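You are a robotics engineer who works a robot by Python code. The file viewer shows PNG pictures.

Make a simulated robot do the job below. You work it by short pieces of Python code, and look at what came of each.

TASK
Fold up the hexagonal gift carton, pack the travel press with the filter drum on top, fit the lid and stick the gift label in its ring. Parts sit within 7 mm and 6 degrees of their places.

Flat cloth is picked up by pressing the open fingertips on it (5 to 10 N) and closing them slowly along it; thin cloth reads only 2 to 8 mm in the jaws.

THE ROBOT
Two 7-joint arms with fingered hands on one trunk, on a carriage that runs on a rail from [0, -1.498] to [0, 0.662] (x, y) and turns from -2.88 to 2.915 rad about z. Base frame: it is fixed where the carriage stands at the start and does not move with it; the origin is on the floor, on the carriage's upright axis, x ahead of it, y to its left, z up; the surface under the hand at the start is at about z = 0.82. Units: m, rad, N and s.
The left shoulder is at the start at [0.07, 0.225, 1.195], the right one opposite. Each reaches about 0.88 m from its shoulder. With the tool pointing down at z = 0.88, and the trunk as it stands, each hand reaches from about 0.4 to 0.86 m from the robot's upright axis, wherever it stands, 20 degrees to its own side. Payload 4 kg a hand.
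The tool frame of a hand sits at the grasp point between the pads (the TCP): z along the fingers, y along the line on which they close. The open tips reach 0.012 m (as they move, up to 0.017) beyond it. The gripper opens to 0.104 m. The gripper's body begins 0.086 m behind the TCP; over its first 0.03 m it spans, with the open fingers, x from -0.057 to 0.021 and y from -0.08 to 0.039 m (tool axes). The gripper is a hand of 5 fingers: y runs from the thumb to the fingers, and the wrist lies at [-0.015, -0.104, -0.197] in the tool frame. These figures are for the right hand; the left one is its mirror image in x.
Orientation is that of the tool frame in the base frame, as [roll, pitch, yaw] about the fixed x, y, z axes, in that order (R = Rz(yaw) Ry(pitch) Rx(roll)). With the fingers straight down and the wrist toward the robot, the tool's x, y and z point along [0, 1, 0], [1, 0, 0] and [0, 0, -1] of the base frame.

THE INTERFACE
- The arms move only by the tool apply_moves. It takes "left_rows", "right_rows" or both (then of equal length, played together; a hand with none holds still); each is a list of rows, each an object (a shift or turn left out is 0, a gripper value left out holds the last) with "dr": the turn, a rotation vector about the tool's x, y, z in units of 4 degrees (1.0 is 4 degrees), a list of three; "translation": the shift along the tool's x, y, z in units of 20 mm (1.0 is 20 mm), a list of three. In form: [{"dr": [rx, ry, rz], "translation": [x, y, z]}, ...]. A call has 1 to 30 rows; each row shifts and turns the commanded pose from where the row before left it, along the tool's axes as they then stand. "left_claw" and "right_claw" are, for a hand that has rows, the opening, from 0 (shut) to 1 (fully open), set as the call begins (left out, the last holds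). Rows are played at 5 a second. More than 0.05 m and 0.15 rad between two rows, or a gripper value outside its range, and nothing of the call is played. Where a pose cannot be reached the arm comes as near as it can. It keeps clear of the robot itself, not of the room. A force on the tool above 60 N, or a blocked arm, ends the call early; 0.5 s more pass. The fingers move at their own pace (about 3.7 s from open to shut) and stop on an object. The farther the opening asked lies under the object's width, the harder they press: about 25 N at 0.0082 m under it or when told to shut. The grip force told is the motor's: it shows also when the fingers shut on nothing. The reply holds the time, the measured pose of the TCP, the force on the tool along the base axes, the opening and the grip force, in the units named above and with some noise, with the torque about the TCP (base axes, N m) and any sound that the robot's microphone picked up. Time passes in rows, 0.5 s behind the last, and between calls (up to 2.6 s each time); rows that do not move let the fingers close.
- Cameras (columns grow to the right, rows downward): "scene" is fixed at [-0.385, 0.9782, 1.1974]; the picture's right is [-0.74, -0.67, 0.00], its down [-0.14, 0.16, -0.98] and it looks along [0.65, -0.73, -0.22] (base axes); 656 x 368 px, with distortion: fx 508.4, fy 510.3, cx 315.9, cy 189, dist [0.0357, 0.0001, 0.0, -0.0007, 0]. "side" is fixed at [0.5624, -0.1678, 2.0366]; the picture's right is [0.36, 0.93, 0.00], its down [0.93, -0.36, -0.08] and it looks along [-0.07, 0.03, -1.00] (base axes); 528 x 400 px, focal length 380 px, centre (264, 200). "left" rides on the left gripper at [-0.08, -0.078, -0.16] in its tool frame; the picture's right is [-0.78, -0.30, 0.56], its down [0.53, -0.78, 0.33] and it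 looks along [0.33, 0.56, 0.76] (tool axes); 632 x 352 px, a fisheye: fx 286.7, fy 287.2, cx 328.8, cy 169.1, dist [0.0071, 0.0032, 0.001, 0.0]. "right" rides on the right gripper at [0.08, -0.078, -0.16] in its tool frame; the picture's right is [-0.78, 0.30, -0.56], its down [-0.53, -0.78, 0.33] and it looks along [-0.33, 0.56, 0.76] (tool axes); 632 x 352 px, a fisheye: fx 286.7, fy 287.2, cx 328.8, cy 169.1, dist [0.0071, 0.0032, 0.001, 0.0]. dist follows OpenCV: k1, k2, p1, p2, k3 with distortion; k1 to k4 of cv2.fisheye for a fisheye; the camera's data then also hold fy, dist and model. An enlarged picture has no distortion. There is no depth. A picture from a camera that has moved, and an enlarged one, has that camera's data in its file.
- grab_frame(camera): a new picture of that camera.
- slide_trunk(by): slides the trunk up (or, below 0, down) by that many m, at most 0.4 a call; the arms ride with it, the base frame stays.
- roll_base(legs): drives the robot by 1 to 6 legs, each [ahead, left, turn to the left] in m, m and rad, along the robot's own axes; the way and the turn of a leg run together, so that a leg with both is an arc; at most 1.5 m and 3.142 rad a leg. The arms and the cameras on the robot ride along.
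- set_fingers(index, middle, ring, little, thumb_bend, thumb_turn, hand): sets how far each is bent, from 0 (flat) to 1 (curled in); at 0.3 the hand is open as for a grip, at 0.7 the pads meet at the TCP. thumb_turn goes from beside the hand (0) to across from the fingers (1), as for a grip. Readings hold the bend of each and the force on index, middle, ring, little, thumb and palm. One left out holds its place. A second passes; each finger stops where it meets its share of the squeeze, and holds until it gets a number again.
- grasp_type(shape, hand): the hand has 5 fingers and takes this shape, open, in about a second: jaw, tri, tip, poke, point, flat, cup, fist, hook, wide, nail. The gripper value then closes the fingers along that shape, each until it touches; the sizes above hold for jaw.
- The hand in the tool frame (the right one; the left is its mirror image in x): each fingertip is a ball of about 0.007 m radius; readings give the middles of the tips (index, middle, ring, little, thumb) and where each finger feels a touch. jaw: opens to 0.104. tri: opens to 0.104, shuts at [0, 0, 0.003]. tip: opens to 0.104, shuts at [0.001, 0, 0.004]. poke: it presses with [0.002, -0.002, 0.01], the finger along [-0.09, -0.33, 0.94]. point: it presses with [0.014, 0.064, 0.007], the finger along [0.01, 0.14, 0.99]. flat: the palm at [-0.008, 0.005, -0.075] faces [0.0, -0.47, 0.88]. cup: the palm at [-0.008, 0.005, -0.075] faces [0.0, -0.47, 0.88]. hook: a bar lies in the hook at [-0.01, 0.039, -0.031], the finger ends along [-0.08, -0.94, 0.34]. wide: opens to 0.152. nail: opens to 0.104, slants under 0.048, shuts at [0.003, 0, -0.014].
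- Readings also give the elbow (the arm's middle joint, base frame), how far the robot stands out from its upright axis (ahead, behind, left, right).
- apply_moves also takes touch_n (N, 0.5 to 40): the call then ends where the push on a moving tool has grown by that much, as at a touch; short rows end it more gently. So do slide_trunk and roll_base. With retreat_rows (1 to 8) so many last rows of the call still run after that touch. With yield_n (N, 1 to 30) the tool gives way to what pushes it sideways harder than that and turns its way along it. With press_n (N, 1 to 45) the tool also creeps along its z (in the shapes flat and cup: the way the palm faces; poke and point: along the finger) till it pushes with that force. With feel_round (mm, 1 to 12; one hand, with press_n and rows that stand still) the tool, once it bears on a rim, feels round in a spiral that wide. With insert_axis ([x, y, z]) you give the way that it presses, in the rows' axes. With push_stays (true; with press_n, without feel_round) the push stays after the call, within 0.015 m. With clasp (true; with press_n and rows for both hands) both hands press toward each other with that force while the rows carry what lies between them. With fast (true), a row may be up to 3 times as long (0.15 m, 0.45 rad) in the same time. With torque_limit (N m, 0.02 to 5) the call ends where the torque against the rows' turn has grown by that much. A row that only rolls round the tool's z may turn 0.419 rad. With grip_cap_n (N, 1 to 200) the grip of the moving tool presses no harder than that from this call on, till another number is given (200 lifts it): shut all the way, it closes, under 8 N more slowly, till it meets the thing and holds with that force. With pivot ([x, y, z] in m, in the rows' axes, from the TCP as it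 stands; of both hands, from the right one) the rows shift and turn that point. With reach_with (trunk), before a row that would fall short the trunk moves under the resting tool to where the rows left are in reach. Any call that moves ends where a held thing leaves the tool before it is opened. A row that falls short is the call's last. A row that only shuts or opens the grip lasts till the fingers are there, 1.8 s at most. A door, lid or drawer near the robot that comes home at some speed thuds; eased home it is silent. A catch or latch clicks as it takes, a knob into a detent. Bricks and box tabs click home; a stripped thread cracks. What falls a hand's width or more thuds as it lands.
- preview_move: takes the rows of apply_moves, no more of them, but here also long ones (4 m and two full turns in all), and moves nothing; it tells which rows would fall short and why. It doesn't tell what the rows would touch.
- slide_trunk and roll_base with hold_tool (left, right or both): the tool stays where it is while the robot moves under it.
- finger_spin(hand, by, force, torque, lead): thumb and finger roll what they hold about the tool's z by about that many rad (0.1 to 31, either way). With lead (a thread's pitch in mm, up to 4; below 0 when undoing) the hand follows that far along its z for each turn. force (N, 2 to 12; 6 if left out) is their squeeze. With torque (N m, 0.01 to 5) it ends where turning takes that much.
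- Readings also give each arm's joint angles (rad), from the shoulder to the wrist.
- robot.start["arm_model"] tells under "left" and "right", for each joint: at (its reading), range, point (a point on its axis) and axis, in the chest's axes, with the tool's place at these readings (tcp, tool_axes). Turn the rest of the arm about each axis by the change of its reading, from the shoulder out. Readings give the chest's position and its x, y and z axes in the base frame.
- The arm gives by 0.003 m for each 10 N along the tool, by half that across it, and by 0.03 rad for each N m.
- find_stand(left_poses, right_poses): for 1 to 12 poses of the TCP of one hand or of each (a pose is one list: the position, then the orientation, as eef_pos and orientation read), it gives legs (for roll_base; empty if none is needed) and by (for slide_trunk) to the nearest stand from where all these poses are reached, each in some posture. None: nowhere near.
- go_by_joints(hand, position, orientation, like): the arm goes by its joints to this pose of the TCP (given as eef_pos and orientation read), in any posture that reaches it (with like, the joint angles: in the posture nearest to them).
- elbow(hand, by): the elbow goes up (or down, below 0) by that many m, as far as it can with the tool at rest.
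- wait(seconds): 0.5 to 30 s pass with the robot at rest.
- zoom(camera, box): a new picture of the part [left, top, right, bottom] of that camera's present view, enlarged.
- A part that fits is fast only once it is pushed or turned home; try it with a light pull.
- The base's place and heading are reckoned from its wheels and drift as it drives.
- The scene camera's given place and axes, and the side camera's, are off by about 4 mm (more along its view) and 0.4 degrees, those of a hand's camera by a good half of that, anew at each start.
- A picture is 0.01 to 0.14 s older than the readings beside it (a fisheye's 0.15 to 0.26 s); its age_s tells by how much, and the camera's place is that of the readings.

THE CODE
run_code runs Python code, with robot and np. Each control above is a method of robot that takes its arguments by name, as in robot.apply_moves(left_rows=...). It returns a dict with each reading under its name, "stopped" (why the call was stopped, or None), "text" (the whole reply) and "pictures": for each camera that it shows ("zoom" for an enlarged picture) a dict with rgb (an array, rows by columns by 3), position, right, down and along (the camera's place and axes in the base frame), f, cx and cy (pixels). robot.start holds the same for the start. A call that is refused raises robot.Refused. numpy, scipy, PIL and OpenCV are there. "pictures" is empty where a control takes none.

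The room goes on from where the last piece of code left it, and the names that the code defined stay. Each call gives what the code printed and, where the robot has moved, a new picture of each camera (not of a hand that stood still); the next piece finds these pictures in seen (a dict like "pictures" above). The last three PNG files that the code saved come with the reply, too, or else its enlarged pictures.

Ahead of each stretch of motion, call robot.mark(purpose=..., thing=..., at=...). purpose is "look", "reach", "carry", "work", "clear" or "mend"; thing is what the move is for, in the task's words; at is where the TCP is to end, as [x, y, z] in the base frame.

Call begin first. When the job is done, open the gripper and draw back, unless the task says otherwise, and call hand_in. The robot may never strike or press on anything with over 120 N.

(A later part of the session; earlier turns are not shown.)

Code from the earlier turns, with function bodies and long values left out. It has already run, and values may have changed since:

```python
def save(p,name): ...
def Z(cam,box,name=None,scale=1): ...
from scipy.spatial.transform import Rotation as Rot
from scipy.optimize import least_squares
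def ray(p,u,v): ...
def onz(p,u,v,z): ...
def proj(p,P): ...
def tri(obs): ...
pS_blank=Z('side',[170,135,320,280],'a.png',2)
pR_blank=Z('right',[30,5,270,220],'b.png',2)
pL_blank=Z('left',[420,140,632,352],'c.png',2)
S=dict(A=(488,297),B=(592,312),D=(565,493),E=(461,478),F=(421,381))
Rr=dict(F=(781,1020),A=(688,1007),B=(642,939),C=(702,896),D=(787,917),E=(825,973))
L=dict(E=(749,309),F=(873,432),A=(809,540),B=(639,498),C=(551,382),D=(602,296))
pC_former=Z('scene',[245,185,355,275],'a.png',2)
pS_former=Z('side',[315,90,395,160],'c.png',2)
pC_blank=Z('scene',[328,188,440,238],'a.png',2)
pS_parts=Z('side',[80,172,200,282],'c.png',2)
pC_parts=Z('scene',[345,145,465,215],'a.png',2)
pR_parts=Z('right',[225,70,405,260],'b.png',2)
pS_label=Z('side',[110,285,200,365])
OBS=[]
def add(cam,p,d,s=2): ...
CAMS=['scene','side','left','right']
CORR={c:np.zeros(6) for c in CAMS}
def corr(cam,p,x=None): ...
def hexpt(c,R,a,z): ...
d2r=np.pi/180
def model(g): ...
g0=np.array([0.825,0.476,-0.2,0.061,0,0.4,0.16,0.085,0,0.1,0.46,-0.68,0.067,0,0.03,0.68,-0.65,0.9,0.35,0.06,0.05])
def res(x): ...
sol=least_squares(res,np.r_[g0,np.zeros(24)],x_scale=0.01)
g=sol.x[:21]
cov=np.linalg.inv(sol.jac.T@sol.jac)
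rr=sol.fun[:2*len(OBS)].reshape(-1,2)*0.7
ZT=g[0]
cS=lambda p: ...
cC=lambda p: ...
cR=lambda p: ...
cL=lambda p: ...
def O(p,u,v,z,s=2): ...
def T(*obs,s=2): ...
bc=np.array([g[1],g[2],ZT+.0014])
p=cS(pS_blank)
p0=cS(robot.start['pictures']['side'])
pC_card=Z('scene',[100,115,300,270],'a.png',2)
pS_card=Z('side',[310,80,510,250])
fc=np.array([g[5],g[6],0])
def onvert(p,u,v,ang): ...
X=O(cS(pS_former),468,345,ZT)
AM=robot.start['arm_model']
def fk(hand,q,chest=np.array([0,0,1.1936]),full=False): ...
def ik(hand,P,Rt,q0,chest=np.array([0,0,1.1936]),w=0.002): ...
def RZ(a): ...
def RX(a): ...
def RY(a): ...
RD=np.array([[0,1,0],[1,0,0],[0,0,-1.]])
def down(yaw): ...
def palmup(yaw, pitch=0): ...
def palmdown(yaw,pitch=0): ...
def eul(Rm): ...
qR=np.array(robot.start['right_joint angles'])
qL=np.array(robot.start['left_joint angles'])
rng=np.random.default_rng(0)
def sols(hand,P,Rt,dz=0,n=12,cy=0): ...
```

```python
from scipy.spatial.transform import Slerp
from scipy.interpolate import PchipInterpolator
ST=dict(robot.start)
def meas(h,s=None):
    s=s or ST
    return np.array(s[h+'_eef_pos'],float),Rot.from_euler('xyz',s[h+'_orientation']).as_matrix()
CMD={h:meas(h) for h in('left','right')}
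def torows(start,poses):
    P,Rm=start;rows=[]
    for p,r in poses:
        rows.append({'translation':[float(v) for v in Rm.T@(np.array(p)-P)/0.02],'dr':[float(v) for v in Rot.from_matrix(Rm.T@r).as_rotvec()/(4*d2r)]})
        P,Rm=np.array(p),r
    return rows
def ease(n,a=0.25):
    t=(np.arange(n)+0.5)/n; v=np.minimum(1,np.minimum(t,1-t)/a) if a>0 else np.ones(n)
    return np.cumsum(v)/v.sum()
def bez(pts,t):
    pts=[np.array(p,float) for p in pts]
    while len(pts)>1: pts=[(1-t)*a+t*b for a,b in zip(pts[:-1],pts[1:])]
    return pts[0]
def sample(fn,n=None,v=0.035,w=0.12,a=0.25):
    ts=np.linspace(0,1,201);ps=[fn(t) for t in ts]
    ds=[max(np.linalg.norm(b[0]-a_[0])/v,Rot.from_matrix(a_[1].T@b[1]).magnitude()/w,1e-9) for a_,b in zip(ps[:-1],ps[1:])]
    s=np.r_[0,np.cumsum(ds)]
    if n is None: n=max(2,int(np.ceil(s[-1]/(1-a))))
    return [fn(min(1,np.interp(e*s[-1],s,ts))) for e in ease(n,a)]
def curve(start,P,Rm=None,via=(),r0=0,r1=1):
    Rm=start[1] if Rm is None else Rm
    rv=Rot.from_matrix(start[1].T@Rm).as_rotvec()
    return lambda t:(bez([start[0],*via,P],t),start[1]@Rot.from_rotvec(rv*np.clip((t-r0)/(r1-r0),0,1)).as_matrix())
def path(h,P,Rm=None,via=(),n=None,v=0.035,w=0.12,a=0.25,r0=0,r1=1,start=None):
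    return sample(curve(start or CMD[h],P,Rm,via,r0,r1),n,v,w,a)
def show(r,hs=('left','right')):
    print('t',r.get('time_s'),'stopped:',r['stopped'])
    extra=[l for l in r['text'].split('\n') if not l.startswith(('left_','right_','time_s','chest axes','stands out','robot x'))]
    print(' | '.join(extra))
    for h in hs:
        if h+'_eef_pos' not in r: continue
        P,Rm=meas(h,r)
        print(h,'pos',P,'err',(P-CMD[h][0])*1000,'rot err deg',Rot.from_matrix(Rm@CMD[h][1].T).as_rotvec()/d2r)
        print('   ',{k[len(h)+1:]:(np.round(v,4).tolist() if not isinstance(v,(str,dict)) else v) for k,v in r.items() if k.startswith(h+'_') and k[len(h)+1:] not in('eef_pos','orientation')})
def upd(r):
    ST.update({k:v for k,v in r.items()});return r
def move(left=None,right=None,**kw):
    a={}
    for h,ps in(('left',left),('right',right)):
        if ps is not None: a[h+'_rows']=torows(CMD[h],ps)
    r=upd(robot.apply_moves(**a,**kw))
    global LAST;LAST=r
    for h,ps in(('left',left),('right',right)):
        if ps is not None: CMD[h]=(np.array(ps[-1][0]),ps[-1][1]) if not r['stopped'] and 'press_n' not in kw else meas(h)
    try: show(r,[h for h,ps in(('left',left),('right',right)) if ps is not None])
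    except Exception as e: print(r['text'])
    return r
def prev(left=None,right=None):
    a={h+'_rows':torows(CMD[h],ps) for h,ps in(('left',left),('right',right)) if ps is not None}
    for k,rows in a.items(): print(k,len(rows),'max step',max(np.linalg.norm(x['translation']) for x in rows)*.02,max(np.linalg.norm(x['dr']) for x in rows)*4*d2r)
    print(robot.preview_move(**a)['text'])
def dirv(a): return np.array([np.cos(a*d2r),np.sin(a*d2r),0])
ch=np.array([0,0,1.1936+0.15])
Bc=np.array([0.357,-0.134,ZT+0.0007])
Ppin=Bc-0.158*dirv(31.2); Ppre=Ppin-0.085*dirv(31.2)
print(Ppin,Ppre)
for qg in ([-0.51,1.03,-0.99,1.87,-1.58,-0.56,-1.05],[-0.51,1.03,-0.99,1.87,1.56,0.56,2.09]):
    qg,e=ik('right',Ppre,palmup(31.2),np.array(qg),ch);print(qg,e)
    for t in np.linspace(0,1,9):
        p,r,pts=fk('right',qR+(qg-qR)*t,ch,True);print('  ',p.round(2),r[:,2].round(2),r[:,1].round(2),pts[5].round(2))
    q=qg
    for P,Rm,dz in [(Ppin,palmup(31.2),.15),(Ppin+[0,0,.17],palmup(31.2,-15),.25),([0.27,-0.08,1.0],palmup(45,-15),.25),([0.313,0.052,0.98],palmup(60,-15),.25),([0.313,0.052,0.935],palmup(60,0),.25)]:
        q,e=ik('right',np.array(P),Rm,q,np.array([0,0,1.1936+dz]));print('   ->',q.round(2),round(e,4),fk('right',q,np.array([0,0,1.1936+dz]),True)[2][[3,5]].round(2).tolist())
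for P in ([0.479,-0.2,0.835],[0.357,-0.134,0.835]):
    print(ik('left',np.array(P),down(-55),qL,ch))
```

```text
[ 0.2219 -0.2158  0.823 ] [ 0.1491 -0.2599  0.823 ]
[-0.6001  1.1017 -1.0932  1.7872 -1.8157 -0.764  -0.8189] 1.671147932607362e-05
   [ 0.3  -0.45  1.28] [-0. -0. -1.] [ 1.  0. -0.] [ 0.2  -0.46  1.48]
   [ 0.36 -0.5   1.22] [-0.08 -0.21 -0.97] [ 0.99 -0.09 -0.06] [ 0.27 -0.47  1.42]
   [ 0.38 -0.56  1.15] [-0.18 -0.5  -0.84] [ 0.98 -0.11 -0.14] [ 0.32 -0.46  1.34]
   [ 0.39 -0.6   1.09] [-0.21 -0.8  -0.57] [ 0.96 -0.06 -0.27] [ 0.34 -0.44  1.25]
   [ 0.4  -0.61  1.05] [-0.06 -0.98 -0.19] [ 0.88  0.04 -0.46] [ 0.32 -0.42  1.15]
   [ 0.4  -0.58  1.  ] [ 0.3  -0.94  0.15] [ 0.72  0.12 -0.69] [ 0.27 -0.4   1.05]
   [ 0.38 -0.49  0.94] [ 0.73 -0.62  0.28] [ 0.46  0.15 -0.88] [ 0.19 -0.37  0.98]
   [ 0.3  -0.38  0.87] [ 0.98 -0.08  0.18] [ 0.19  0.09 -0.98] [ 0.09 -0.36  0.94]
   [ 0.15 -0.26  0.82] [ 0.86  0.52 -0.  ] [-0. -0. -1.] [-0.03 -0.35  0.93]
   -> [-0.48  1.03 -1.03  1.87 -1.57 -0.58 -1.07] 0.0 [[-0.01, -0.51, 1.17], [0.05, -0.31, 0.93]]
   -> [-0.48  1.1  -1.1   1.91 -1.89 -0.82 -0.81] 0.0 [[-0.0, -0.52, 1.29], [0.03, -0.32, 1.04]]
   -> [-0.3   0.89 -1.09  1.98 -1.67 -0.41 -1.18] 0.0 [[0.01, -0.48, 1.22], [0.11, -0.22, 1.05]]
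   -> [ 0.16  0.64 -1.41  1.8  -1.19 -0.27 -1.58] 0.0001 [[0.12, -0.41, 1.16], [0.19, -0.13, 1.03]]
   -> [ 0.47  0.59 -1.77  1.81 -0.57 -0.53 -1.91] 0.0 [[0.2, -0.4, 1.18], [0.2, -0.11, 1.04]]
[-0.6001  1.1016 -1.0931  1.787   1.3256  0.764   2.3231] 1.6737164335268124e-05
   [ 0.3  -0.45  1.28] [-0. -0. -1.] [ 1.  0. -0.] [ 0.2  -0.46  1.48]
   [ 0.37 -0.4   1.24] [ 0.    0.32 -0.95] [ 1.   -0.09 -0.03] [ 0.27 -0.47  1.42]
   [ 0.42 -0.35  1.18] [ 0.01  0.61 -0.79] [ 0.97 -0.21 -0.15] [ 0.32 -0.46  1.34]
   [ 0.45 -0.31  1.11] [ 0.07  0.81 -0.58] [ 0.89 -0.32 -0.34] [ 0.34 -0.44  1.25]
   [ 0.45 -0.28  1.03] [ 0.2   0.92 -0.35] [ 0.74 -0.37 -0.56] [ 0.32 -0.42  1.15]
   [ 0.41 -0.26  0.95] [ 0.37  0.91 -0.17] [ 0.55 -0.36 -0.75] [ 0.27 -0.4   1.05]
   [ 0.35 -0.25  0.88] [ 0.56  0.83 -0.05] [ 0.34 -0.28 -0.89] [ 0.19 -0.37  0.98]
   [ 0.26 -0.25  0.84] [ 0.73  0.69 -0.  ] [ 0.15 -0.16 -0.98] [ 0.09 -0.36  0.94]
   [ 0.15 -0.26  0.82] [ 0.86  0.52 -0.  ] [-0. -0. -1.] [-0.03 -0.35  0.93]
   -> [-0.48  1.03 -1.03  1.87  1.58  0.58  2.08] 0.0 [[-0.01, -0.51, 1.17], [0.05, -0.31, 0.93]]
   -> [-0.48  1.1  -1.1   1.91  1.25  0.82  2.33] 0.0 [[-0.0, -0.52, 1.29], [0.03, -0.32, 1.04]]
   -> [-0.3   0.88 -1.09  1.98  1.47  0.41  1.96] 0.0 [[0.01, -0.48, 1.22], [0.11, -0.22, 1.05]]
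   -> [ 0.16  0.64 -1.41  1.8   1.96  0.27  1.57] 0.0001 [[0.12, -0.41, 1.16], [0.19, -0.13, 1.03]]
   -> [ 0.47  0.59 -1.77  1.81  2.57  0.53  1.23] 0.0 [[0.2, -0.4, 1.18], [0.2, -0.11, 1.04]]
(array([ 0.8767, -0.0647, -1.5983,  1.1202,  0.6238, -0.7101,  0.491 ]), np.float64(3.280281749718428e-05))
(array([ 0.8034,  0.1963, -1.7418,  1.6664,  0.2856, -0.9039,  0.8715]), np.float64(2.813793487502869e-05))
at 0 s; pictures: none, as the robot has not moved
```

```python
WR={'right':np.array([-0.015,-0.104,-0.197]),'left':np.array([0.015,-0.104,-0.197])}
def wcurve(h,start,P,Rm,via=(),Rvia=None):
    w0=start[0]+start[1]@WR[h];w1=np.array(P)+Rm@WR[h]
    if Rvia is None: rf=lambda t:start[1]@Rot.from_rotvec(Rot.from_matrix(start[1].T@Rm).as_rotvec()*t).as_matrix()
    else:
        def sl(a,b,t): return a@Rot.from_rotvec(Rot.from_matrix(a.T@b).as_rotvec()*t).as_matrix()
        rf=lambda t:sl(sl(start[1],Rvia,t),sl(Rvia,Rm,t),t)
    def fn(t):
        r=rf(t);return bez([w0,*via,w1],t)-r@WR[h],r
    return fn
print(Rot.from_matrix(palmup(31.2)@CMD['right'][1].T).as_rotvec()/d2r)
fnR=wcurve('right',CMD['right'],Ppre,palmup(31.2),via=[[0.2,-0.52,1.15],[0.02,-0.48,1.0]])
pr=sample(fnR,n=28,a=0.2)
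q=qR
for p,r in pr:
    q,e=ik('right',p,r,q)
    print(p.round(3),(p+r@[0,0.07,0]).round(3),(p+r@[0.08,-0.078,-0.16]).round(2),q.round(2),round(e,4))
Bs=np.array([g[1],g[2],ZT])
pl=path('left',Bs+[0,0,0.045],down(-55),via=[Bs+[0,0,0.22]],n=28,a=0.2,r1=0.85)
prev(left=pl,right=pr)
print(robot.preview_move(right_rows=torows(CMD['right'],pr+[(Ppin,palmup(31.2))]))['text'])
```

```text
[ 109.6858   30.6369 -109.6473]
[ 0.301 -0.447  1.131] [ 0.371 -0.447  1.131] [ 0.22 -0.37  1.29] [-0.26  1.1   1.24  2.32  1.54 -1.97  0.33] 0.0
[ 0.3   -0.447  1.124] [ 0.37  -0.449  1.124] [ 0.23 -0.37  1.29] [-0.27  1.07  1.23  2.32  1.53 -1.97  0.35] 0.0
[ 0.298 -0.446  1.113] [ 0.368 -0.451  1.112] [ 0.23 -0.37  1.28] [-0.28  1.04  1.23  2.33  1.52 -1.96  0.37] 0.0
[ 0.295 -0.445  1.098] [ 0.365 -0.453  1.095] [ 0.23 -0.38  1.27] [-0.29  0.99  1.22  2.34  1.5  -1.96  0.41] 0.0
[ 0.291 -0.443  1.08 ] [ 0.36  -0.456  1.075] [ 0.24 -0.38  1.26] [-0.31  0.92  1.22  2.35  1.47 -1.96  0.46] 0.0
[ 0.285 -0.439  1.058] [ 0.352 -0.457  1.05 ] [ 0.24 -0.39  1.24] [-0.34  0.84  1.21  2.36  1.45 -1.96  0.51] 0.0
[ 0.277 -0.434  1.037] [ 0.343 -0.457  1.026] [ 0.24 -0.4   1.22] [-0.36  0.76  1.21  2.37  1.42 -1.96  0.56] 0.0
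[ 0.269 -0.428  1.017] [ 0.332 -0.455  1.002] [ 0.24 -0.4   1.21] [-0.38  0.67  1.21  2.38  1.4  -1.96  0.62] 0.0
[ 0.261 -0.421  0.999] [ 0.321 -0.452  0.98 ] [ 0.24 -0.41  1.19] [-0.4   0.59  1.21  2.39  1.38 -1.96  0.66] 0.0
[ 0.252 -0.413  0.981] [ 0.309 -0.447  0.958] [ 0.23 -0.42  1.18] [-0.43  0.5   1.22  2.4   1.37 -1.96  0.71] 0.0
[ 0.243 -0.405  0.965] [ 0.296 -0.442  0.938] [ 0.23 -0.42  1.16] [-0.45  0.42  1.22  2.41  1.35 -1.95  0.75] 0.0
[ 0.234 -0.396  0.95 ] [ 0.283 -0.434  0.918] [ 0.22 -0.43  1.14] [-0.46  0.33  1.23  2.41  1.34 -1.95  0.79] 0.0
[ 0.224 -0.387  0.936] [ 0.269 -0.426  0.899] [ 0.21 -0.44  1.12] [-0.48  0.25  1.24  2.41  1.33 -1.94  0.83] 0.0
[ 0.215 -0.377  0.922] [ 0.256 -0.417  0.882] [ 0.2  -0.44  1.11] [-0.5   0.16  1.25  2.41  1.33 -1.94  0.87] 0.0
[ 0.206 -0.367  0.91 ] [ 0.243 -0.407  0.865] [ 0.19 -0.45  1.09] [-0.51  0.08  1.25  2.41  1.32 -1.93  0.91] 0.0
[ 0.198 -0.357  0.899] [ 0.23  -0.396  0.85 ] [ 0.18 -0.45  1.07] [-0.53 -0.    1.26  2.4   1.32 -1.92  0.94] 0.0
[ 0.19  -0.347  0.888] [ 0.217 -0.384  0.835] [ 0.17 -0.45  1.05] [-0.54 -0.08  1.27  2.39  1.32 -1.92  0.98] 0.0
[ 0.182 -0.337  0.878] [ 0.205 -0.371  0.822] [ 0.15 -0.45  1.03] [-0.55 -0.16  1.28  2.38  1.32 -1.91  1.02] 0.0
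[ 0.175 -0.326  0.869] [ 0.194 -0.357  0.809] [ 0.14 -0.45  1.01] [-0.56 -0.23  1.29  2.37  1.31 -1.9   1.06] 0.0
[ 0.169 -0.316  0.861] [ 0.184 -0.343  0.798] [ 0.13 -0.45  1.  ] [-0.57 -0.31  1.3   2.36  1.32 -1.89  1.09] 0.0
[ 0.163 -0.305  0.853] [ 0.174 -0.328  0.787] [ 0.11 -0.45  0.98] [-0.57 -0.37  1.31  2.35  1.32 -1.88  1.14] 0.0
[ 0.158 -0.295  0.845] [ 0.166 -0.313  0.778] [ 0.1  -0.44  0.96] [-0.71 -0.4   1.19  2.33  1.37 -1.74  1.21] 0.0
[ 0.154 -0.284  0.838] [ 0.159 -0.297  0.769] [ 0.08 -0.43  0.94] [-0.87 -0.4   1.05  2.32  1.43 -1.57  1.28] 0.0
[ 0.152 -0.276  0.832] [ 0.155 -0.284  0.763] [ 0.07 -0.43  0.93] [-0.96 -0.4   0.95  2.31  1.47 -1.46  1.33] 0.0
[ 0.15  -0.269  0.828] [ 0.152 -0.274  0.758] [ 0.06 -0.42  0.91] [-1.02 -0.4   0.88  2.3   1.5  -1.39  1.37] 0.0
[ 0.15  -0.264  0.825] [ 0.15  -0.266  0.755] [ 0.06 -0.42  0.91] [-1.06 -0.4   0.84  2.29  1.51 -1.34  1.39] 0.0
[ 0.149 -0.261  0.824] [ 0.149 -0.261  0.754] [ 0.05 -0.41  0.9 ] [-1.08 -0.4   0.81  2.29  1.52 -1.31  1.4 ] 0.0
[ 0.149 -0.26   0.823] [ 0.149 -0.26   0.753] [ 0.05 -0.41  0.9 ] [-1.09 -0.4   0.8   2.29  1.52 -1.3   1.41] 0.0
left_rows 28 max step 0.0163097536883642 0.05566474934410864
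right_rows 28 max step 0.022969067374038518 0.12302043949119001
right hand would fall short: row 25, 26, 27 (row 25: the arm would meet the robot's body; short by 0.008 m and 0.07 rad; another posture of the arm reaches the last pose; with reach_with the robot looks for a place from which the rows are in reach)
left fingertips at the last pose, as now bent (base frame): [[0.506, -0.251, 0.865], [0.521, -0.242, 0.864], [0.535, -0.233, 0.868], [0.546, -0.222, 0.887], [0.444, -0.151, 0.866]]
right fingertips at the last pose, as now bent (base frame): [[0.155, -0.263, 0.765], [0.147, -0.248, 0.764], [0.134, -0.236, 0.764], [0.11, -0.233, 0.766], [0.151, -0.259, 0.882]]
right hand would fall short: row 25, 26, 27, 28, 29 (row 25: the arm would meet the robot's body; short by 0.009 m and 0.087 rad; another posture of the arm reaches the last pose; with reach_with the robot looks for a place from which the rows are in reach)
right fingertips at the last pose, as now bent (base frame): [[0.227, -0.219, 0.765], [0.219, -0.204, 0.764], [0.207, -0.192, 0.764], [0.183, -0.189, 0.766], [0.223, -0.215, 0.882]]
at 0 s; pictures: scene, side
```

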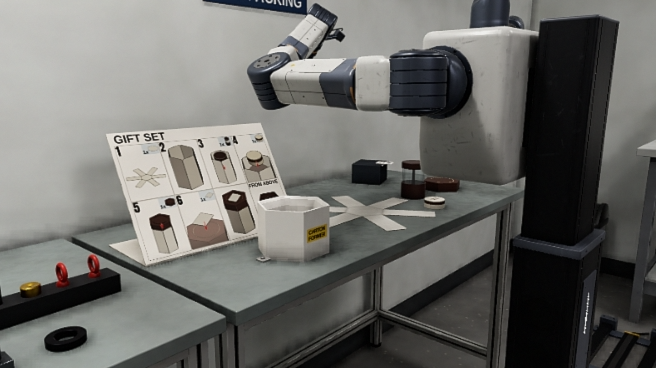

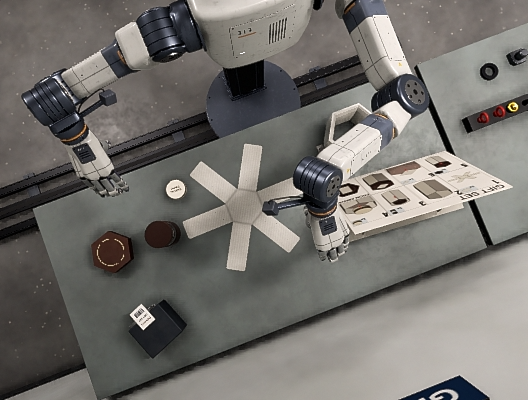

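```python
HP=np.array([[0,0.074,0.011],[-0.045,0.07,-0.01],[0.02,0.07,0],[0,-0.068,0.01],[-0.058,0.05,-0.07],[0.024,0.05,-0.07],[0.1,-0.078,-0.16]])
def clear(p,r):
    X=p+HP@r.T
    d=np.hypot(np.maximum(0.242-X[:,0],0),np.maximum(X[:,2]-ZT,0))
    d2=np.hypot(np.maximum(np.hypot(X[:,0]-0.351,X[:,1]+0.382)-0.03,0),np.maximum(X[:,2]-0.848,0))
    d3=np.hypot(np.maximum(np.hypot(X[:,0]-0.473,X[:,1]+0.4575)-0.043,0),np.maximum(X[:,2]-0.94,0))
    return min(d.min(),d2.min(),d3.min())
for j1 in (-1.1,-0.9,-0.6,-0.3):
  for wr in ([-1.58,-0.56,-1.05],[1.56,0.56,2.09]):
    qg,e=ik('right',Ppre,palmup(31.2),np.array([j1,1.3,-1.6-j1,2.3]+wr))
    print(qg.round(2),round(e,4),min(clear(*fk('right',qR+(qg-qR)*t)) for t in np.linspace(0,1,30)),fk('right',qg,full=True)[2][3])
# along the elbow circle
for j3 in (0.4,0.2,0,-0.2,-0.4,-0.6,-0.9,-1.2):
    rg=np.array(AM['right']['range'])
    def f(q):
        p,r=fk('right',q);return np.r_[p-Ppre,0.3*Rot.from_matrix(r@palmup(31.2).T).as_rotvec(),0.05*(q[2]-j3)]
    s=least_squares(f,np.clip(q,rg[:,0]+.01,rg[:,1]-.01),bounds=(rg[:,0],rg[:,1]));q=s.x
    print(j3,q.round(2),round(np.linalg.norm(s.fun[:6]),4),fk('right',q,full=True)[2][3].round(2),min(clear(*fk('right',qR+(q-qR)*t)) for t in np.linspace(0,1,30)))
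```

```text
[-1.15  1.47 -0.73  2.29 -1.67 -0.94 -1.03] 0.0 0.0 [ 0.0314 -0.5618  1.1602]
[-1.15  1.47 -0.73  2.29  1.47  0.94  2.11] 0.0 0.0 [ 0.0313 -0.5618  1.1601]
[-1.08  1.47 -0.81  2.29 -1.67 -0.95 -1.03] 0.0 0.0 [ 0.0346 -0.562   1.1591]
[-1.08  1.47 -0.81  2.29  1.48  0.95  2.11] 0.0 0.0 [ 0.0346 -0.562   1.1591]
[-0.78  1.49 -1.13  2.29 -1.65 -0.98 -1.04] 0.0 0.0 [ 0.0447 -0.5626  1.1557]
[-0.78  1.49 -1.13  2.29  1.49  0.98  2.1 ] 0.0 0.0 [ 0.0447 -0.5626  1.1557]
[-0.48  1.5  -1.44  2.29 -1.64 -1.01 -1.04] 0.0 0.0 [ 0.0519 -0.5627  1.1531]
[-0.48  1.5  -1.44  2.29  1.5   1.01  2.1 ] 0.0 0.0 [ 0.0519 -0.5627  1.1531]
0.4 [-1.15 -0.33  0.72  2.29  1.55 -1.2   1.42] 0.0034 [-0.22 -0.13  1.05] 0.0
0.2 [-1.15 -0.32  0.71  2.28  1.55 -1.19  1.42] 0.0055 [-0.22 -0.13  1.05] 0.0
0 [-1.15 -0.32  0.7   2.28  1.55 -1.18  1.42] 0.0075 [-0.22 -0.13  1.05] 0.0
-0.2 [-1.15 -0.31  0.69  2.28  1.55 -1.17  1.42] 0.0096 [-0.22 -0.13  1.05] 0.0
-0.4 [-1.15 -0.3   0.68  2.28  1.55 -1.16  1.42] 0.0118 [-0.22 -0.14  1.05] 0.0
-0.6 [-1.15 -0.3   0.67  2.27  1.54 -1.15  1.43] 0.0139 [-0.22 -0.14  1.05] 0.0
-0.9 [-1.15 -0.29  0.66  2.27  1.54 -1.14  1.43] 0.0171 [-0.22 -0.14  1.05] 0.0
-1.2 [-1.15 -0.27  0.64  2.27  1.54 -1.12  1.43] 0.0205 [-0.23 -0.14  1.04] 0.0
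at 0 s; pictures: none, as the robot has not moved
```

```python
qg,e=ik('right',Ppre,palmup(31.2),np.array([-0.6,1.49,-1.3,2.29,1.49,0.98,2.1]))
best=[]
for d1 in (-0.3,0,0.3):
 for d2_ in (0,0.3,0.6):
  for d4 in (-0.3,0):
   for d6 in (-0.5,0,0.5,1.0):
    qm=(qR+qg)/2+np.array([d1,d2_,0,d4,0,d6,0])
    ps=[fk('right',bez([qR,qm,qg],t)) for t in np.linspace(0,1,30)]
    best.append((round(min(clear(*p) for p in ps),3),round(sum(np.linalg.norm(a[0]-b[0]) for a,b in zip(ps[:-1],ps[1:])),3),round(sum(Rot.from_matrix(a[1].T@b[1]).magnitude() for a,b in zip(ps[:-1],ps[1:])),2),d1,d2_,d4,d6))
for b in sorted([b for b in best if b[0]>0.03],key=lambda b:b[1])[:8]: print(b)
for via in ([[0.3,-0.45,1.2],[0.15,-0.42,0.98]],[[0.33,-0.40,1.2],[0.15,-0.38,0.98]],[[0.27,-0.48,1.2],[0.12,-0.44,1.0]]):
    pr=sample(wcurve('right',CMD['right'],Ppre,palmup(31.2),via=via),n=28,a=0.2)
    print(via,min(clear(*p) for p in pr));prev(right=pr)
```

```text
[[0.3, -0.45, 1.2], [0.15, -0.42, 0.98]] 0.0
right_rows 28 max step 0.02195174854058051 0.12302043949119001
right hand would fall short: row 25, 26, 27 (row 25: the arm would meet the robot's body; short by 0.004 m and 0.017 rad; another posture of the arm reaches the last pose; with reach_with the robot looks for a place from which the rows are in reach)
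right fingertips at the last pose, as now bent (base frame): [[0.155, -0.263, 0.765], [0.147, -0.248, 0.764], [0.135, -0.236, 0.764], [0.111, -0.233, 0.766], [0.151, -0.258, 0.882]]
[[0.33, -0.4, 1.2], [0.15, -0.38, 0.98]] 0.0
right_rows 28 max step 0.024966446543757643 0.12302043949119001
right hand would fall short: row 13, 15 (row 13: joint 4 at its end (1 is at the shoulder); short by 0.021 m and 0.122 rad; another posture of the arm reaches the last pose; with reach_with the robot looks for a place from which the rows are in reach)
right fingertips at the last pose, as now bent (base frame): [[0.155, -0.263, 0.765], [0.147, -0.248, 0.764], [0.135, -0.236, 0.764], [0.111, -0.233, 0.766], [0.151, -0.259, 0.882]]
[[0.27, -0.48, 1.2], [0.12, -0.44, 1.0]] 0.0
right_rows 28 max step 0.02010152418995178 0.12302043949119001
right hand would fall short: row 25, 26, 27 (row 25: the arm would meet the robot's body; short by 0.005 m and 0.035 rad; another posture of the arm reaches the last pose; with reach_with the robot looks for a place from which the rows are in reach)
right fingertips at the last pose, as now bent (base frame): [[0.155, -0.263, 0.765], [0.147, -0.248, 0.764], [0.135, -0.236, 0.764], [0.111, -0.233, 0.766], [0.151, -0.259, 0.882]]
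at 0 s; pictures: scene, side
```

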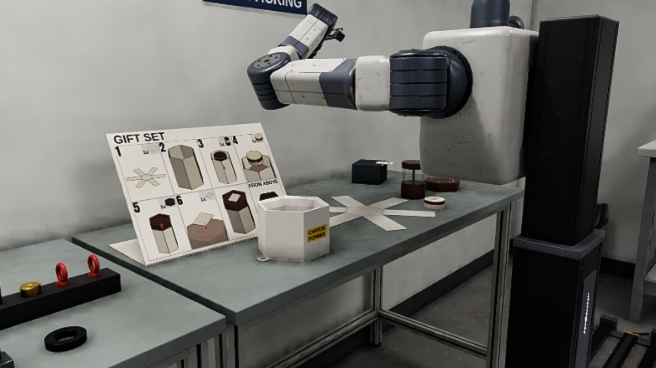

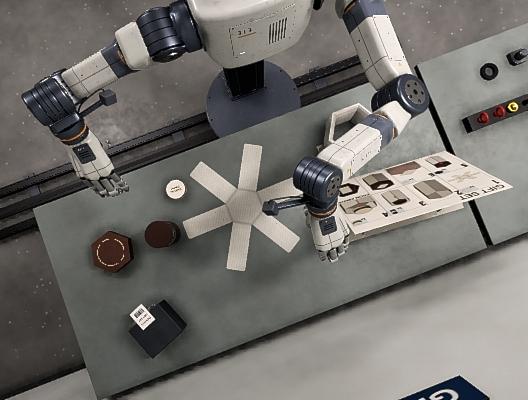

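```python
FC=np.array([g[5],g[6],ZT+g[9]])
def pose6(P,Rm): return [float(v) for v in list(P)+list(eul(Rm))]
Pplace=FC-0.158*dirv(60)
print(robot.find_stand(left_poses=[pose6(Bs+[0,0,.012],down(-55)),pose6(Bc+[0,0,.012],down(-55))],right_poses=[pose6(Ppre,palmup(31.2)),pose6(Ppin,palmup(31.2)),pose6(Ppin+[0,0,.17],palmup(31.2)),pose6(Pplace+[0,0,.06],palmup(60)),pose6(Pplace,palmup(60))])['text'])
for dz in (0.17,0.2,0.22):
    ch=np.array([0,0,1.1936+dz]);print(dz,ik('left',Bs+[0,0,.012],down(-55),qL,ch))
    q=np.array([-0.51,1.03,-0.99,1.87,1.56,0.56,2.09])
    for P,Rm in [(Ppre,palmup(31.2)),(Ppin,palmup(31.2)),(Ppin+[0,0,.17],palmup(31.2,-10)),([0.27,-0.08,1.0],palmup(45,-10)),(Pplace+[0,0,.06],palmup(60,-10)),(Pplace,palmup(60,0))]:
        q,e=ik('right',np.array(P),Rm,q,ch);print('   ->',q.round(2),round(e,4),fk('right',q,ch,True)[2][[3,5]].round(2).tolist())
```

```text
legs: [[0.0, -0.075, 0.0], [0.0, 0.0, -0.262]]
by: 0.2
0.17 (array([ 0.8499, -0.0864, -1.609 ,  1.0469,  0.6214, -0.6573,  0.4696]), np.float64(3.755780305654732e-05))
   -> [-0.56  1.05 -1.11  1.71  1.29  0.76  2.37] 0.0 [[-0.02, -0.51, 1.2], [-0.03, -0.35, 0.93]]
   -> [-0.46  0.98 -1.04  1.79  1.52  0.57  2.14] 0.0 [[-0.01, -0.5, 1.18], [0.05, -0.31, 0.93]]
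   -> [-0.59  1.33 -1.05  2.27  1.52  0.83  2.07] 0.0 [[0.02, -0.55, 1.28], [0.03, -0.31, 1.06]]
   -> [-0.15  1.06 -1.25  2.33  2.11  0.57  1.39] 0.0001 [[0.05, -0.51, 1.18], [0.11, -0.22, 1.07]]
   -> [ 0.39  0.74 -1.58  2.18  2.67  0.57  1.01] 0.0 [[0.17, -0.44, 1.12], [0.19, -0.12, 1.06]]
   -> [ 0.46  0.68 -1.66  2.07  2.84  0.65  0.93] 0.0 [[0.19, -0.42, 1.11], [0.2, -0.11, 1.04]]
0.2 (array([ 0.8095, -0.128 , -1.6197,  0.9213,  0.6306, -0.5751,  0.4236]), np.float64(4.87297492279929e-05))
   -> [-0.5   0.99 -1.16  1.58  1.24  0.76  2.44] 0.0 [[-0.02, -0.5, 1.21], [-0.03, -0.35, 0.93]]
   -> [-0.41  0.92 -1.07  1.67  1.43  0.57  2.24] 0.0 [[-0.01, -0.48, 1.19], [0.05, -0.31, 0.93]]
   -> [-0.56  1.25 -1.07  2.16  1.48  0.8   2.12] 0.0 [[0.01, -0.54, 1.28], [0.03, -0.31, 1.06]]
   -> [-0.17  1.02 -1.24  2.23  2.01  0.53  1.49] 0.0001 [[0.04, -0.5, 1.2], [0.11, -0.22, 1.07]]
   -> [ 0.37  0.72 -1.59  2.08  2.56  0.51  1.11] 0.0 [[0.17, -0.43, 1.14], [0.19, -0.12, 1.06]]
   -> [ 0.46  0.65 -1.69  1.97  2.75  0.6   1.02] 0.0 [[0.19, -0.42, 1.14], [0.2, -0.11, 1.04]]
0.22 (array([ 0.7809, -0.1637, -1.6219,  0.8214,  0.6504, -0.5153,  0.3752]), np.float64(6.18711498650362e-05))
   -> [-0.46  0.94 -1.19  1.5   1.21  0.77  2.49] 0.0 [[-0.02, -0.49, 1.22], [-0.03, -0.35, 0.93]]
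   -> [-0.37  0.88 -1.1   1.58  1.37  0.58  2.31] 0.0 [[-0.01, -0.47, 1.19], [0.05, -0.31, 0.93]]
   -> [-0.53  1.21 -1.08  2.1   1.45  0.78  2.15] 0.0 [[0.01, -0.54, 1.29], [0.03, -0.31, 1.06]]
   -> [-0.17  0.99 -1.23  2.16  1.94  0.51  1.56] 0.0001 [[0.04, -0.5, 1.21], [0.11, -0.22, 1.07]]
   -> [ 0.36  0.7  -1.59  2.01  2.48  0.48  1.18] 0.0 [[0.16, -0.43, 1.16], [0.19, -0.12, 1.06]]
   -> [ 0.45  0.63 -1.71  1.91  2.68  0.56  1.09] 0.0 [[0.19, -0.41, 1.15], [0.2, -0.11, 1.04]]
at 0 s; pictures: scene, side
```

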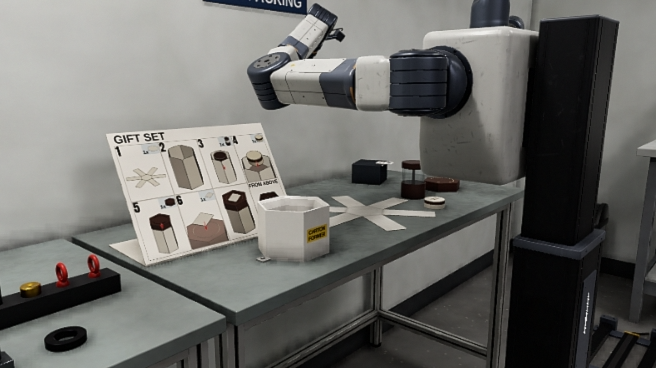

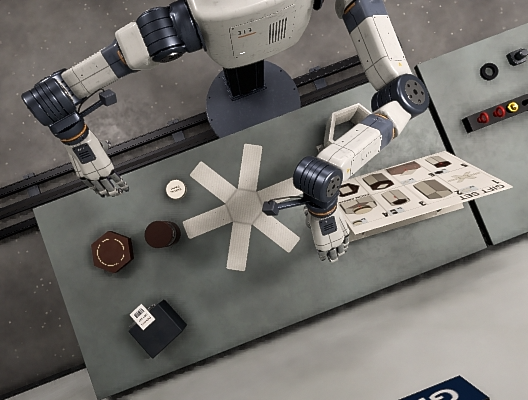

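```python
def FS(l=None,r=None):
    a={}
    if l: a['left_poses']=[pose6(*p) for p in l]
    if r: a['right_poses']=[pose6(*p) for p in r]
    return robot.find_stand(**a)['text'].replace('\n',' ')
RP=[(Ppre,palmup(31.2)),(Ppin,palmup(31.2)),(Ppin+[0,0,.17],palmup(31.2)),(Pplace+[0,0,.06],palmup(60)),(Pplace,palmup(60))]
print('all right',FS(r=RP))
for p in RP: print(p[0],FS(r=[p]))
for y in (-55,-75,-90):
    LP=[(Bs+[0,0,.012],down(y)),(Bc+[0,0,.012],down(y))]
    print('left',y,FS(l=LP),'|',FS(l=LP,r=RP[:2]),'|',FS(l=LP,r=RP[:3]),'|',FS(l=LP,r=RP))
```

```text
all right legs: [] by: 0.2
[ 0.1491 -0.2599  0.823 ] legs: [] by: 0.0
[ 0.2219 -0.2158  0.823 ] legs: [] by: 0.0
[ 0.2219 -0.2158  0.993 ] legs: [] by: 0.2
[0.3126 0.0518 0.9917] legs: [] by: 0.1
[0.3126 0.0518 0.9317] legs: [] by: 0.1
left -55 legs: [] by: 0.0 | legs: [] by: 0.0 | legs: [[0.0, -0.075, 0.0], [0.0, 0.0, -0.262]] by: 0.2 | legs: [[0.0, -0.075, 0.0], [0.0, 0.0, -0.262]] by: 0.2
left -75 legs: [] by: 0.0 | legs: [] by: 0.0 | legs: [[0.0, 0.075, 0.0], [0.0, 0.0, -0.524]] by: 0.1 | legs: [[0.0, 0.075, 0.0], [0.0, 0.0, -0.524]] by: 0.1
left -90 legs: [[0.0, -0.075, 0.0]] by: 0.0 | legs: [[0.0, -0.075, 0.0]] by: 0.0 | legs: [[0.0, 0.075, 0.0], [0.0, 0.0, -0.524]] by: 0.1 | legs: [[0.0, 0.075, 0.0], [0.0, 0.0, -0.524]] by: 0.1
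at 0 s; pictures: scene, side
```

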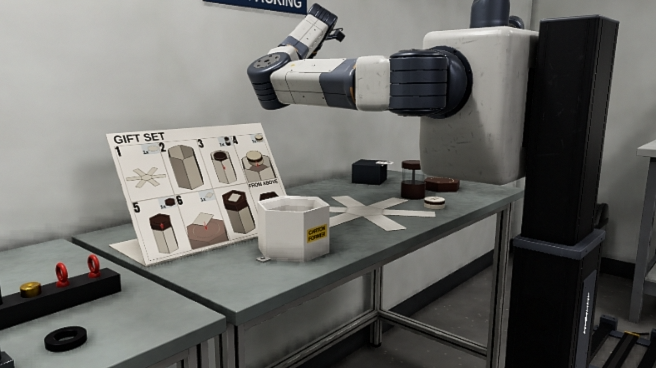

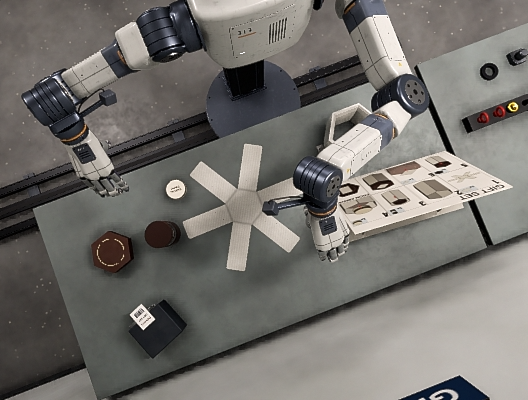

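```python
def chest(): return np.array(ST['chest position'],float)
def simq(h,poses,every=4):
    q=np.array(ST[h+'_joint angles'],float)
    for i,(p,r) in enumerate(poses):
        q,e=ik(h,np.array(p),r,q,chest())
        if i%every==0 or i==len(poses)-1: print(i,np.round(p,3),q.round(2),round(e,4),fk(h,q,chest(),True)[2][[3,5]].round(3).tolist())
for y in (-40,-55,-70):
    pl=path('left',Bs+[0,0,0.012],down(y),via=[Bs+[0,0,0.2]],a=0.25,r1=0.85)
    pl2=path('left',Bc+[0,0,0.012],down(y),start=pl[-1])
    print(y);simq('left',pl+pl2,5)
```

```text
-40
0 [ 0.621 -0.058  1.144] [ 1.55  0.05 -1.07  1.35  0.8  -1.77  1.03] 0.0 [[0.41, 0.224, 1.196], [0.517, -0.042, 1.341]]
5 [ 0.544 -0.135  1.058] [ 1.39 -0.01 -1.18  1.56  0.76 -1.68  1.07] 0.0 [[0.405, 0.204, 1.139], [0.448, -0.092, 1.255]]
10 [ 0.485 -0.194  0.908] [ 1.16 -0.02 -1.4   1.58  0.65 -1.32  0.9 ] 0.0 [[0.382, 0.198, 1.06], [0.411, -0.118, 1.105]]
15 [ 0.47  -0.195  0.834] [ 1.05 -0.01 -1.5   1.54  0.55 -1.19  0.9 ] 0.0 [[0.365, 0.202, 1.025], [0.4, -0.116, 1.032]]
20 [ 0.357 -0.134  0.835] [ 0.95  0.15 -1.59  2.    0.39 -1.42  1.11] 0.0 [[0.345, 0.258, 0.996], [0.287, -0.055, 1.032]]
-55
0 [ 0.621 -0.058  1.144] [ 1.55  0.05 -1.07  1.35  0.81 -1.77  1.03] 0.0 [[0.41, 0.224, 1.196], [0.517, -0.041, 1.341]]
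5 [ 0.544 -0.135  1.058] [ 1.38  0.01 -1.17  1.57  0.79 -1.63  0.97] 0.0 [[0.405, 0.212, 1.136], [0.452, -0.082, 1.255]]
10 [ 0.485 -0.194  0.908] [ 1.15  0.01 -1.37  1.57  0.78 -1.2   0.6 ] 0.0 [[0.382, 0.211, 1.057], [0.432, -0.103, 1.105]]
15 [ 0.47  -0.195  0.834] [ 1.04  0.03 -1.45  1.52  0.71 -1.07  0.56] 0.0 [[0.364, 0.214, 1.023], [0.423, -0.101, 1.032]]
20 [ 0.357 -0.134  0.835] [ 0.93  0.21 -1.53  2.    0.5  -1.26  0.79] 0.0 [[0.34, 0.277, 0.992], [0.309, -0.04, 1.032]]
-70
0 [ 0.621 -0.058  1.144] [ 1.55  0.05 -1.07  1.35  0.81 -1.77  1.03] 0.0 [[0.41, 0.224, 1.196], [0.517, -0.041, 1.341]]
5 [ 0.547 -0.132  1.061] [ 1.38  0.04 -1.15  1.57  0.83 -1.59  0.88] 0.0 [[0.405, 0.219, 1.136], [0.459, -0.073, 1.258]]
10 [ 0.489 -0.189  0.93 ] [ 1.17  0.03 -1.31  1.55  0.92 -1.19  0.38] 0.0 [[0.385, 0.216, 1.064], [0.451, -0.091, 1.128]]
15 [ 0.479 -0.2    0.834] [ 1.04  0.01 -1.4   1.41  0.94 -0.99  0.13] 0.0 [[0.364, 0.21, 1.023], [0.457, -0.096, 1.031]]
20 [ 0.366 -0.139  0.835] [ 0.92  0.23 -1.46  1.92  0.71 -1.13  0.42] 0.0 [[0.338, 0.283, 0.992], [0.344, -0.035, 1.032]]
21 [ 0.357 -0.134  0.835] [ 0.91  0.24 -1.46  1.96  0.69 -1.15  0.44] 0.0 [[0.336, 0.287, 0.99], [0.335, -0.031, 1.032]]
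at 0 s; pictures: none, as the robot has not moved
```

```python
robot.mark(purpose='reach',thing='gift carton blank',at=[0.479,-0.2,0.835])
r=upd(robot.slide_trunk(by=0.14,hold_tool='both'));show(r)
for y in (-45,-55):
    pl=path('left',Bs+[0,0,0.012],down(y),via=[Bs+[0,0,0.2]],a=0.25,r1=0.85)
    pl2=path('left',Bc+[0,0,0.012],down(y),start=pl[-1])
    print(y);simq('left',pl+pl2,5);prev(left=pl+pl2)
```

```text
t 2.6 stopped: None
trunk travel left (down, up): [-0.83, 0.11] | chest position: [-0.0004, 0.0003, 1.3333]
left pos [ 0.6227 -0.0552  1.1461] err [-1.1 -0.3  0.1] rot err deg [0. 0. 0.]
    {'contact_force': [0.1, -0.4, -0.9], 'torque': [0.01, -0.02, -0.01], 'opening': 0.1036, 'finger_force': 0.1, 'shape': 'jaw', 'bend': [0.3, 0.3, 0.3, 0.3, 0.3, 0.97], 'finger forces': [0.0, 0.0, 0.0, 0.1, 0.0, 0.0], 'fingertips': [[-0.0054, 0.0586, 0.0029], [0.0118, 0.0586, 0.0046], [0.0281, 0.0599, -0.0001], [0.0435, 0.0571, -0.0188], [-0.0001, -0.059, 0.0024]], 'joint angles': [1.318, 0.115, -1.203, 1.452, 0.661, -1.618, 1.138], 'elbow': [0.4024, 0.2444, 1.258]}
right pos [ 0.3014 -0.4466  1.1323] err [ 0.2  0.3 -1. ] rot err deg [0. 0. 0.]
    {'contact_force': [0.3, 0.3, 0.8], 'torque': [-0.01, 0.04, 0.03], 'opening': 0.1037, 'finger_force': 0.1, 'shape': 'jaw', 'bend': [0.3, 0.3, 0.3, 0.3, 0.3, 0.97], 'finger forces': [0.1, 0.0, 0.0, 0.0, 0.0, 0.1], 'fingertips': [[0.0063, 0.0567, 0.0031], [-0.0103, 0.059, 0.0034], [-0.0285, 0.0591, 0.0001], [-0.0424, 0.0573, -0.0196], [0.0002, -0.0588, 0.0011]], 'joint angles': [-0.428, 0.682, 1.072, 2.428, 1.196, -1.751, 0.031], 'elbow': [-0.0233, -0.454, 1.1006]}
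-45
0 [ 0.621 -0.058  1.144] [ 1.32  0.11 -1.2   1.45  0.66 -1.61  1.13] 0.0 [[0.4, 0.245, 1.255], [0.517, -0.042, 1.341]]
5 [ 0.544 -0.135  1.058] [ 1.17  0.05 -1.35  1.55  0.59 -1.46  1.1 ] 0.0 [[0.385, 0.221, 1.205], [0.449, -0.089, 1.255]]
10 [ 0.485 -0.194  0.908] [ 0.99 -0.02 -1.57  1.37  0.53 -1.    0.84] 0.0 [[0.353, 0.199, 1.146], [0.418, -0.112, 1.105]]
15 [ 0.47  -0.195  0.834] [ 0.88 -0.05 -1.63  1.22  0.45 -0.83  0.81] 0.0 [[0.33, 0.189, 1.118], [0.407, -0.11, 1.032]]
20 [ 0.357 -0.134  0.835] [ 0.75  0.18 -1.69  1.7   0.19 -1.06  1.02] 0.0 [[0.298, 0.267, 1.084], [0.294, -0.05, 1.032]]
left_rows 21 max step 0.03473098625183314 0.08932732742333274
every row is in reach
left fingertips at the last pose, as now bent (base frame): [[0.393, -0.179, 0.832], [0.406, -0.168, 0.831], [0.418, -0.156, 0.835], [0.427, -0.144, 0.854], [0.314, -0.092, 0.833]]
-55
0 [ 0.621 -0.058  1.144] [ 1.32  0.11 -1.2   1.45  0.66 -1.61  1.13] 0.0 [[0.4, 0.245, 1.255], [0.517, -0.041, 1.341]]
5 [ 0.544 -0.135  1.058] [ 1.17  0.06 -1.34  1.56  0.61 -1.41  1.04] 0.0 [[0.385, 0.227, 1.205], [0.452, -0.082, 1.255]]
10 [ 0.485 -0.194  0.908] [ 1.    0.   -1.56  1.36  0.65 -0.91  0.62] 0.0 [[0.356, 0.206, 1.15], [0.432, -0.103, 1.105]]
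15 [ 0.47  -0.195  0.834] [ 0.9  -0.03 -1.62  1.2   0.61 -0.74  0.55] 0.0 [[0.335, 0.194, 1.122], [0.423, -0.101, 1.032]]
20 [ 0.357 -0.134  0.835] [ 0.75  0.21 -1.66  1.69  0.29 -0.95  0.79] 0.0 [[0.298, 0.276, 1.086], [0.309, -0.04, 1.032]]
left_rows 21 max step 0.03473098625183314 0.10919796270844266
every row is in reach
left fingertips at the last pose, as now bent (base frame): [[0.384, -0.185, 0.832], [0.399, -0.176, 0.831], [0.413, -0.167, 0.835], [0.424, -0.156, 0.854], [0.322, -0.086, 0.833]]
at 3 s; pictures: scene, side
```

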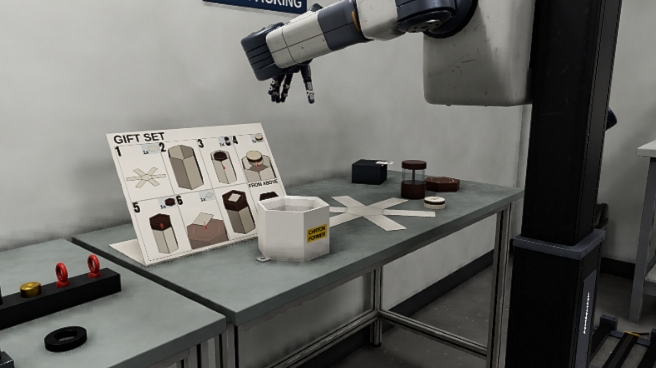

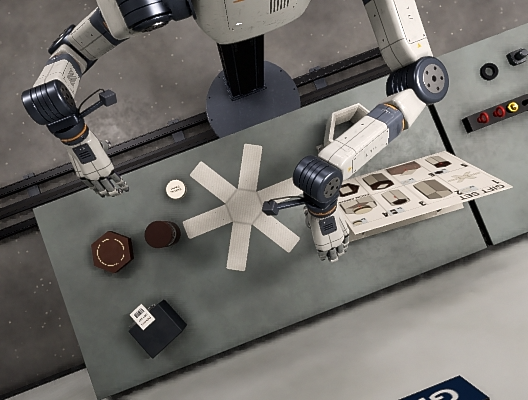

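```python
pC_hand=Z('scene',[250,50,350,110],'a.png',2)
pC_parts2=Z('scene',[375,150,475,215],'b.png',2)
qR=np.array(ST['right_joint angles'])
for via in ([[0.2,-0.5,1.15],[0.02,-0.45,1.0]],[[0.2,-0.45,1.12],[0.02,-0.38,1.0]]):
    pr=sample(wcurve('right',CMD['right'],Ppre,palmup(31.2),via=via),n=25,a=0.2)
    print(via,min(clear(*p) for p in pr));simq('right',pr,6)
    prev(right=pr+[(Ppin,palmup(31.2)),(Ppin+[0,0,.07],palmup(31.2)),(Pplace+[0,0,-.04],palmup(60)),(Pplace+[0,0,-.1],palmup(60))])
for Pm in ([0.17,-0.27,0.9],[0.2,-0.29,0.93],[0.15,-0.30,0.93]):
  for wr in ([-1.58,-0.56,-1.05],[1.56,0.56,2.09]):
    qg,e=ik('right',np.array(Pm),palmup(31.2),np.array([-0.8,1.0,-0.6,2.0]+wr),chest())
    ps=[fk('right',qR+(qg-qR)*t,chest()) for t in np.linspace(0,1,21)]
    print(Pm,qg.round(2),round(e,4),min(clear(*p) for p in ps),[p[0].round(2).tolist() for p in ps[4::4]])
```

```text
[[0.2, -0.5, 1.15], [0.02, -0.45, 1.0]] 0.018899455080753073
0 [ 0.301 -0.447  1.13 ] [-0.43  0.68  1.07  2.42  1.19 -1.75  0.04] 0.0 [[-0.027, -0.452, 1.098], [0.197, -0.462, 1.328]]
6 [ 0.271 -0.417  1.02 ] [-0.5   0.33  0.97  2.34  1.05 -1.67  0.26] 0.0 [[-0.071, -0.351, 1.05], [0.175, -0.475, 1.214]]
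12 [ 0.21  -0.353  0.915] [-0.57 -0.1   1.    2.17  1.05 -1.61  0.52] 0.0 [[-0.105, -0.207, 1.041], [0.096, -0.454, 1.078]]
18 [ 0.162 -0.29   0.85 ] [-0.58 -0.4   1.1   1.95  1.15 -1.58  0.82] 0.0 [[-0.099, -0.108, 1.061], [0.008, -0.397, 0.973]]
24 [ 0.149 -0.26   0.823] [-0.79 -0.4   0.86  1.83  1.39 -1.32  1.12] 0.0 [[-0.147, -0.106, 1.099], [-0.027, -0.349, 0.927]]
right_rows 29 max step 0.28261905311804675 0.5026548245743668
every row is in reach
right fingertips at the last pose, as now bent (base frame): [[0.319, 0.052, 0.774], [0.305, 0.061, 0.773], [0.288, 0.066, 0.773], [0.266, 0.057, 0.775], [0.313, 0.054, 0.891]]
[[0.2, -0.45, 1.12], [0.02, -0.38, 1.0]] 0.015413631967857295
0 [ 0.301 -0.446  1.13 ] [-0.43  0.68  1.07  2.43  1.19 -1.75  0.04] 0.0 [[-0.027, -0.451, 1.098], [0.197, -0.462, 1.327]]
6 [ 0.271 -0.389  1.008] [-0.52  0.27  0.9   2.4   0.99 -1.64  0.28] 0.0 [[-0.08, -0.33, 1.046], [0.175, -0.446, 1.202]]
12 [ 0.21  -0.307  0.905] [-0.62 -0.21  0.9   2.24  0.98 -1.53  0.51] 0.0 [[-0.116, -0.169, 1.053], [0.096, -0.409, 1.068]]
18 [ 0.162 -0.261  0.848] [-0.73 -0.4   0.91  1.98  1.21 -1.41  0.85] 0.0 [[-0.135, -0.106, 1.088], [0.008, -0.368, 0.97]]
24 [ 0.149 -0.26   0.823] [-0.79 -0.4   0.86  1.83  1.39 -1.32  1.12] 0.0 [[-0.147, -0.106, 1.099], [-0.027, -0.349, 0.927]]
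right_rows 29 max step 0.28261905311804675 0.5026548245743668
every row is in reach
right fingertips at the last pose, as now bent (base frame): [[0.319, 0.052, 0.774], [0.305, 0.061, 0.773], [0.288, 0.066, 0.773], [0.266, 0.057, 0.775], [0.313, 0.054, 0.891]]
[0.17, -0.27, 0.9] [-1.01  1.29 -0.68  2.1  -1.73 -0.72 -0.92] 0.0 0.014559710105213714 [[0.33, -0.52, 1.07], [0.35, -0.55, 1.04], [0.37, -0.52, 1.01], [0.33, -0.4, 0.95], [0.17, -0.27, 0.9]]
[0.17, -0.27, 0.9] [-1.01  1.29 -0.68  2.1   1.41  0.72  2.22] 0.0 0.01895389262462932 [[0.37, -0.35, 1.09], [0.38, -0.26, 1.04], [0.35, -0.21, 0.99], [0.28, -0.21, 0.94], [0.17, -0.27, 0.9]]
[0.2, -0.29, 0.93] [-0.99  1.48 -0.7   2.19 -1.63 -0.81 -0.88] 0.0 0.015615842672734538 [[0.34, -0.51, 1.08], [0.36, -0.54, 1.05], [0.38, -0.51, 1.03], [0.35, -0.4, 0.98], [0.2, -0.29, 0.93]]
[0.2, -0.29, 0.93] [-0.99  1.48 -0.7   2.19  1.51  0.81  2.26] 0.0 0.040063920519205265 [[0.37, -0.34, 1.1], [0.38, -0.24, 1.06], [0.35, -0.19, 1.02], [0.29, -0.21, 0.97], [0.2, -0.29, 0.93]]
[0.15, -0.3, 0.93] [-1.07  1.47 -0.77  2.13 -1.75 -0.93 -0.84] 0.0 0.03649979099943197 [[0.33, -0.52, 1.07], [0.34, -0.55, 1.04], [0.35, -0.52, 1.02], [0.31, -0.42, 0.97], [0.15, -0.3, 0.93]]
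[0.15, -0.3, 0.93] [-1.07  1.47 -0.77  2.13  1.39  0.93  2.31] 0.0 0.04045473771173175 [[0.38, -0.34, 1.09], [0.38, -0.25, 1.04], [0.34, -0.2, 0.99], [0.26, -0.22, 0.95], [0.15, -0.3, 0.93]]
at 3 s; pictures: scene, side, a.png, b.png
```

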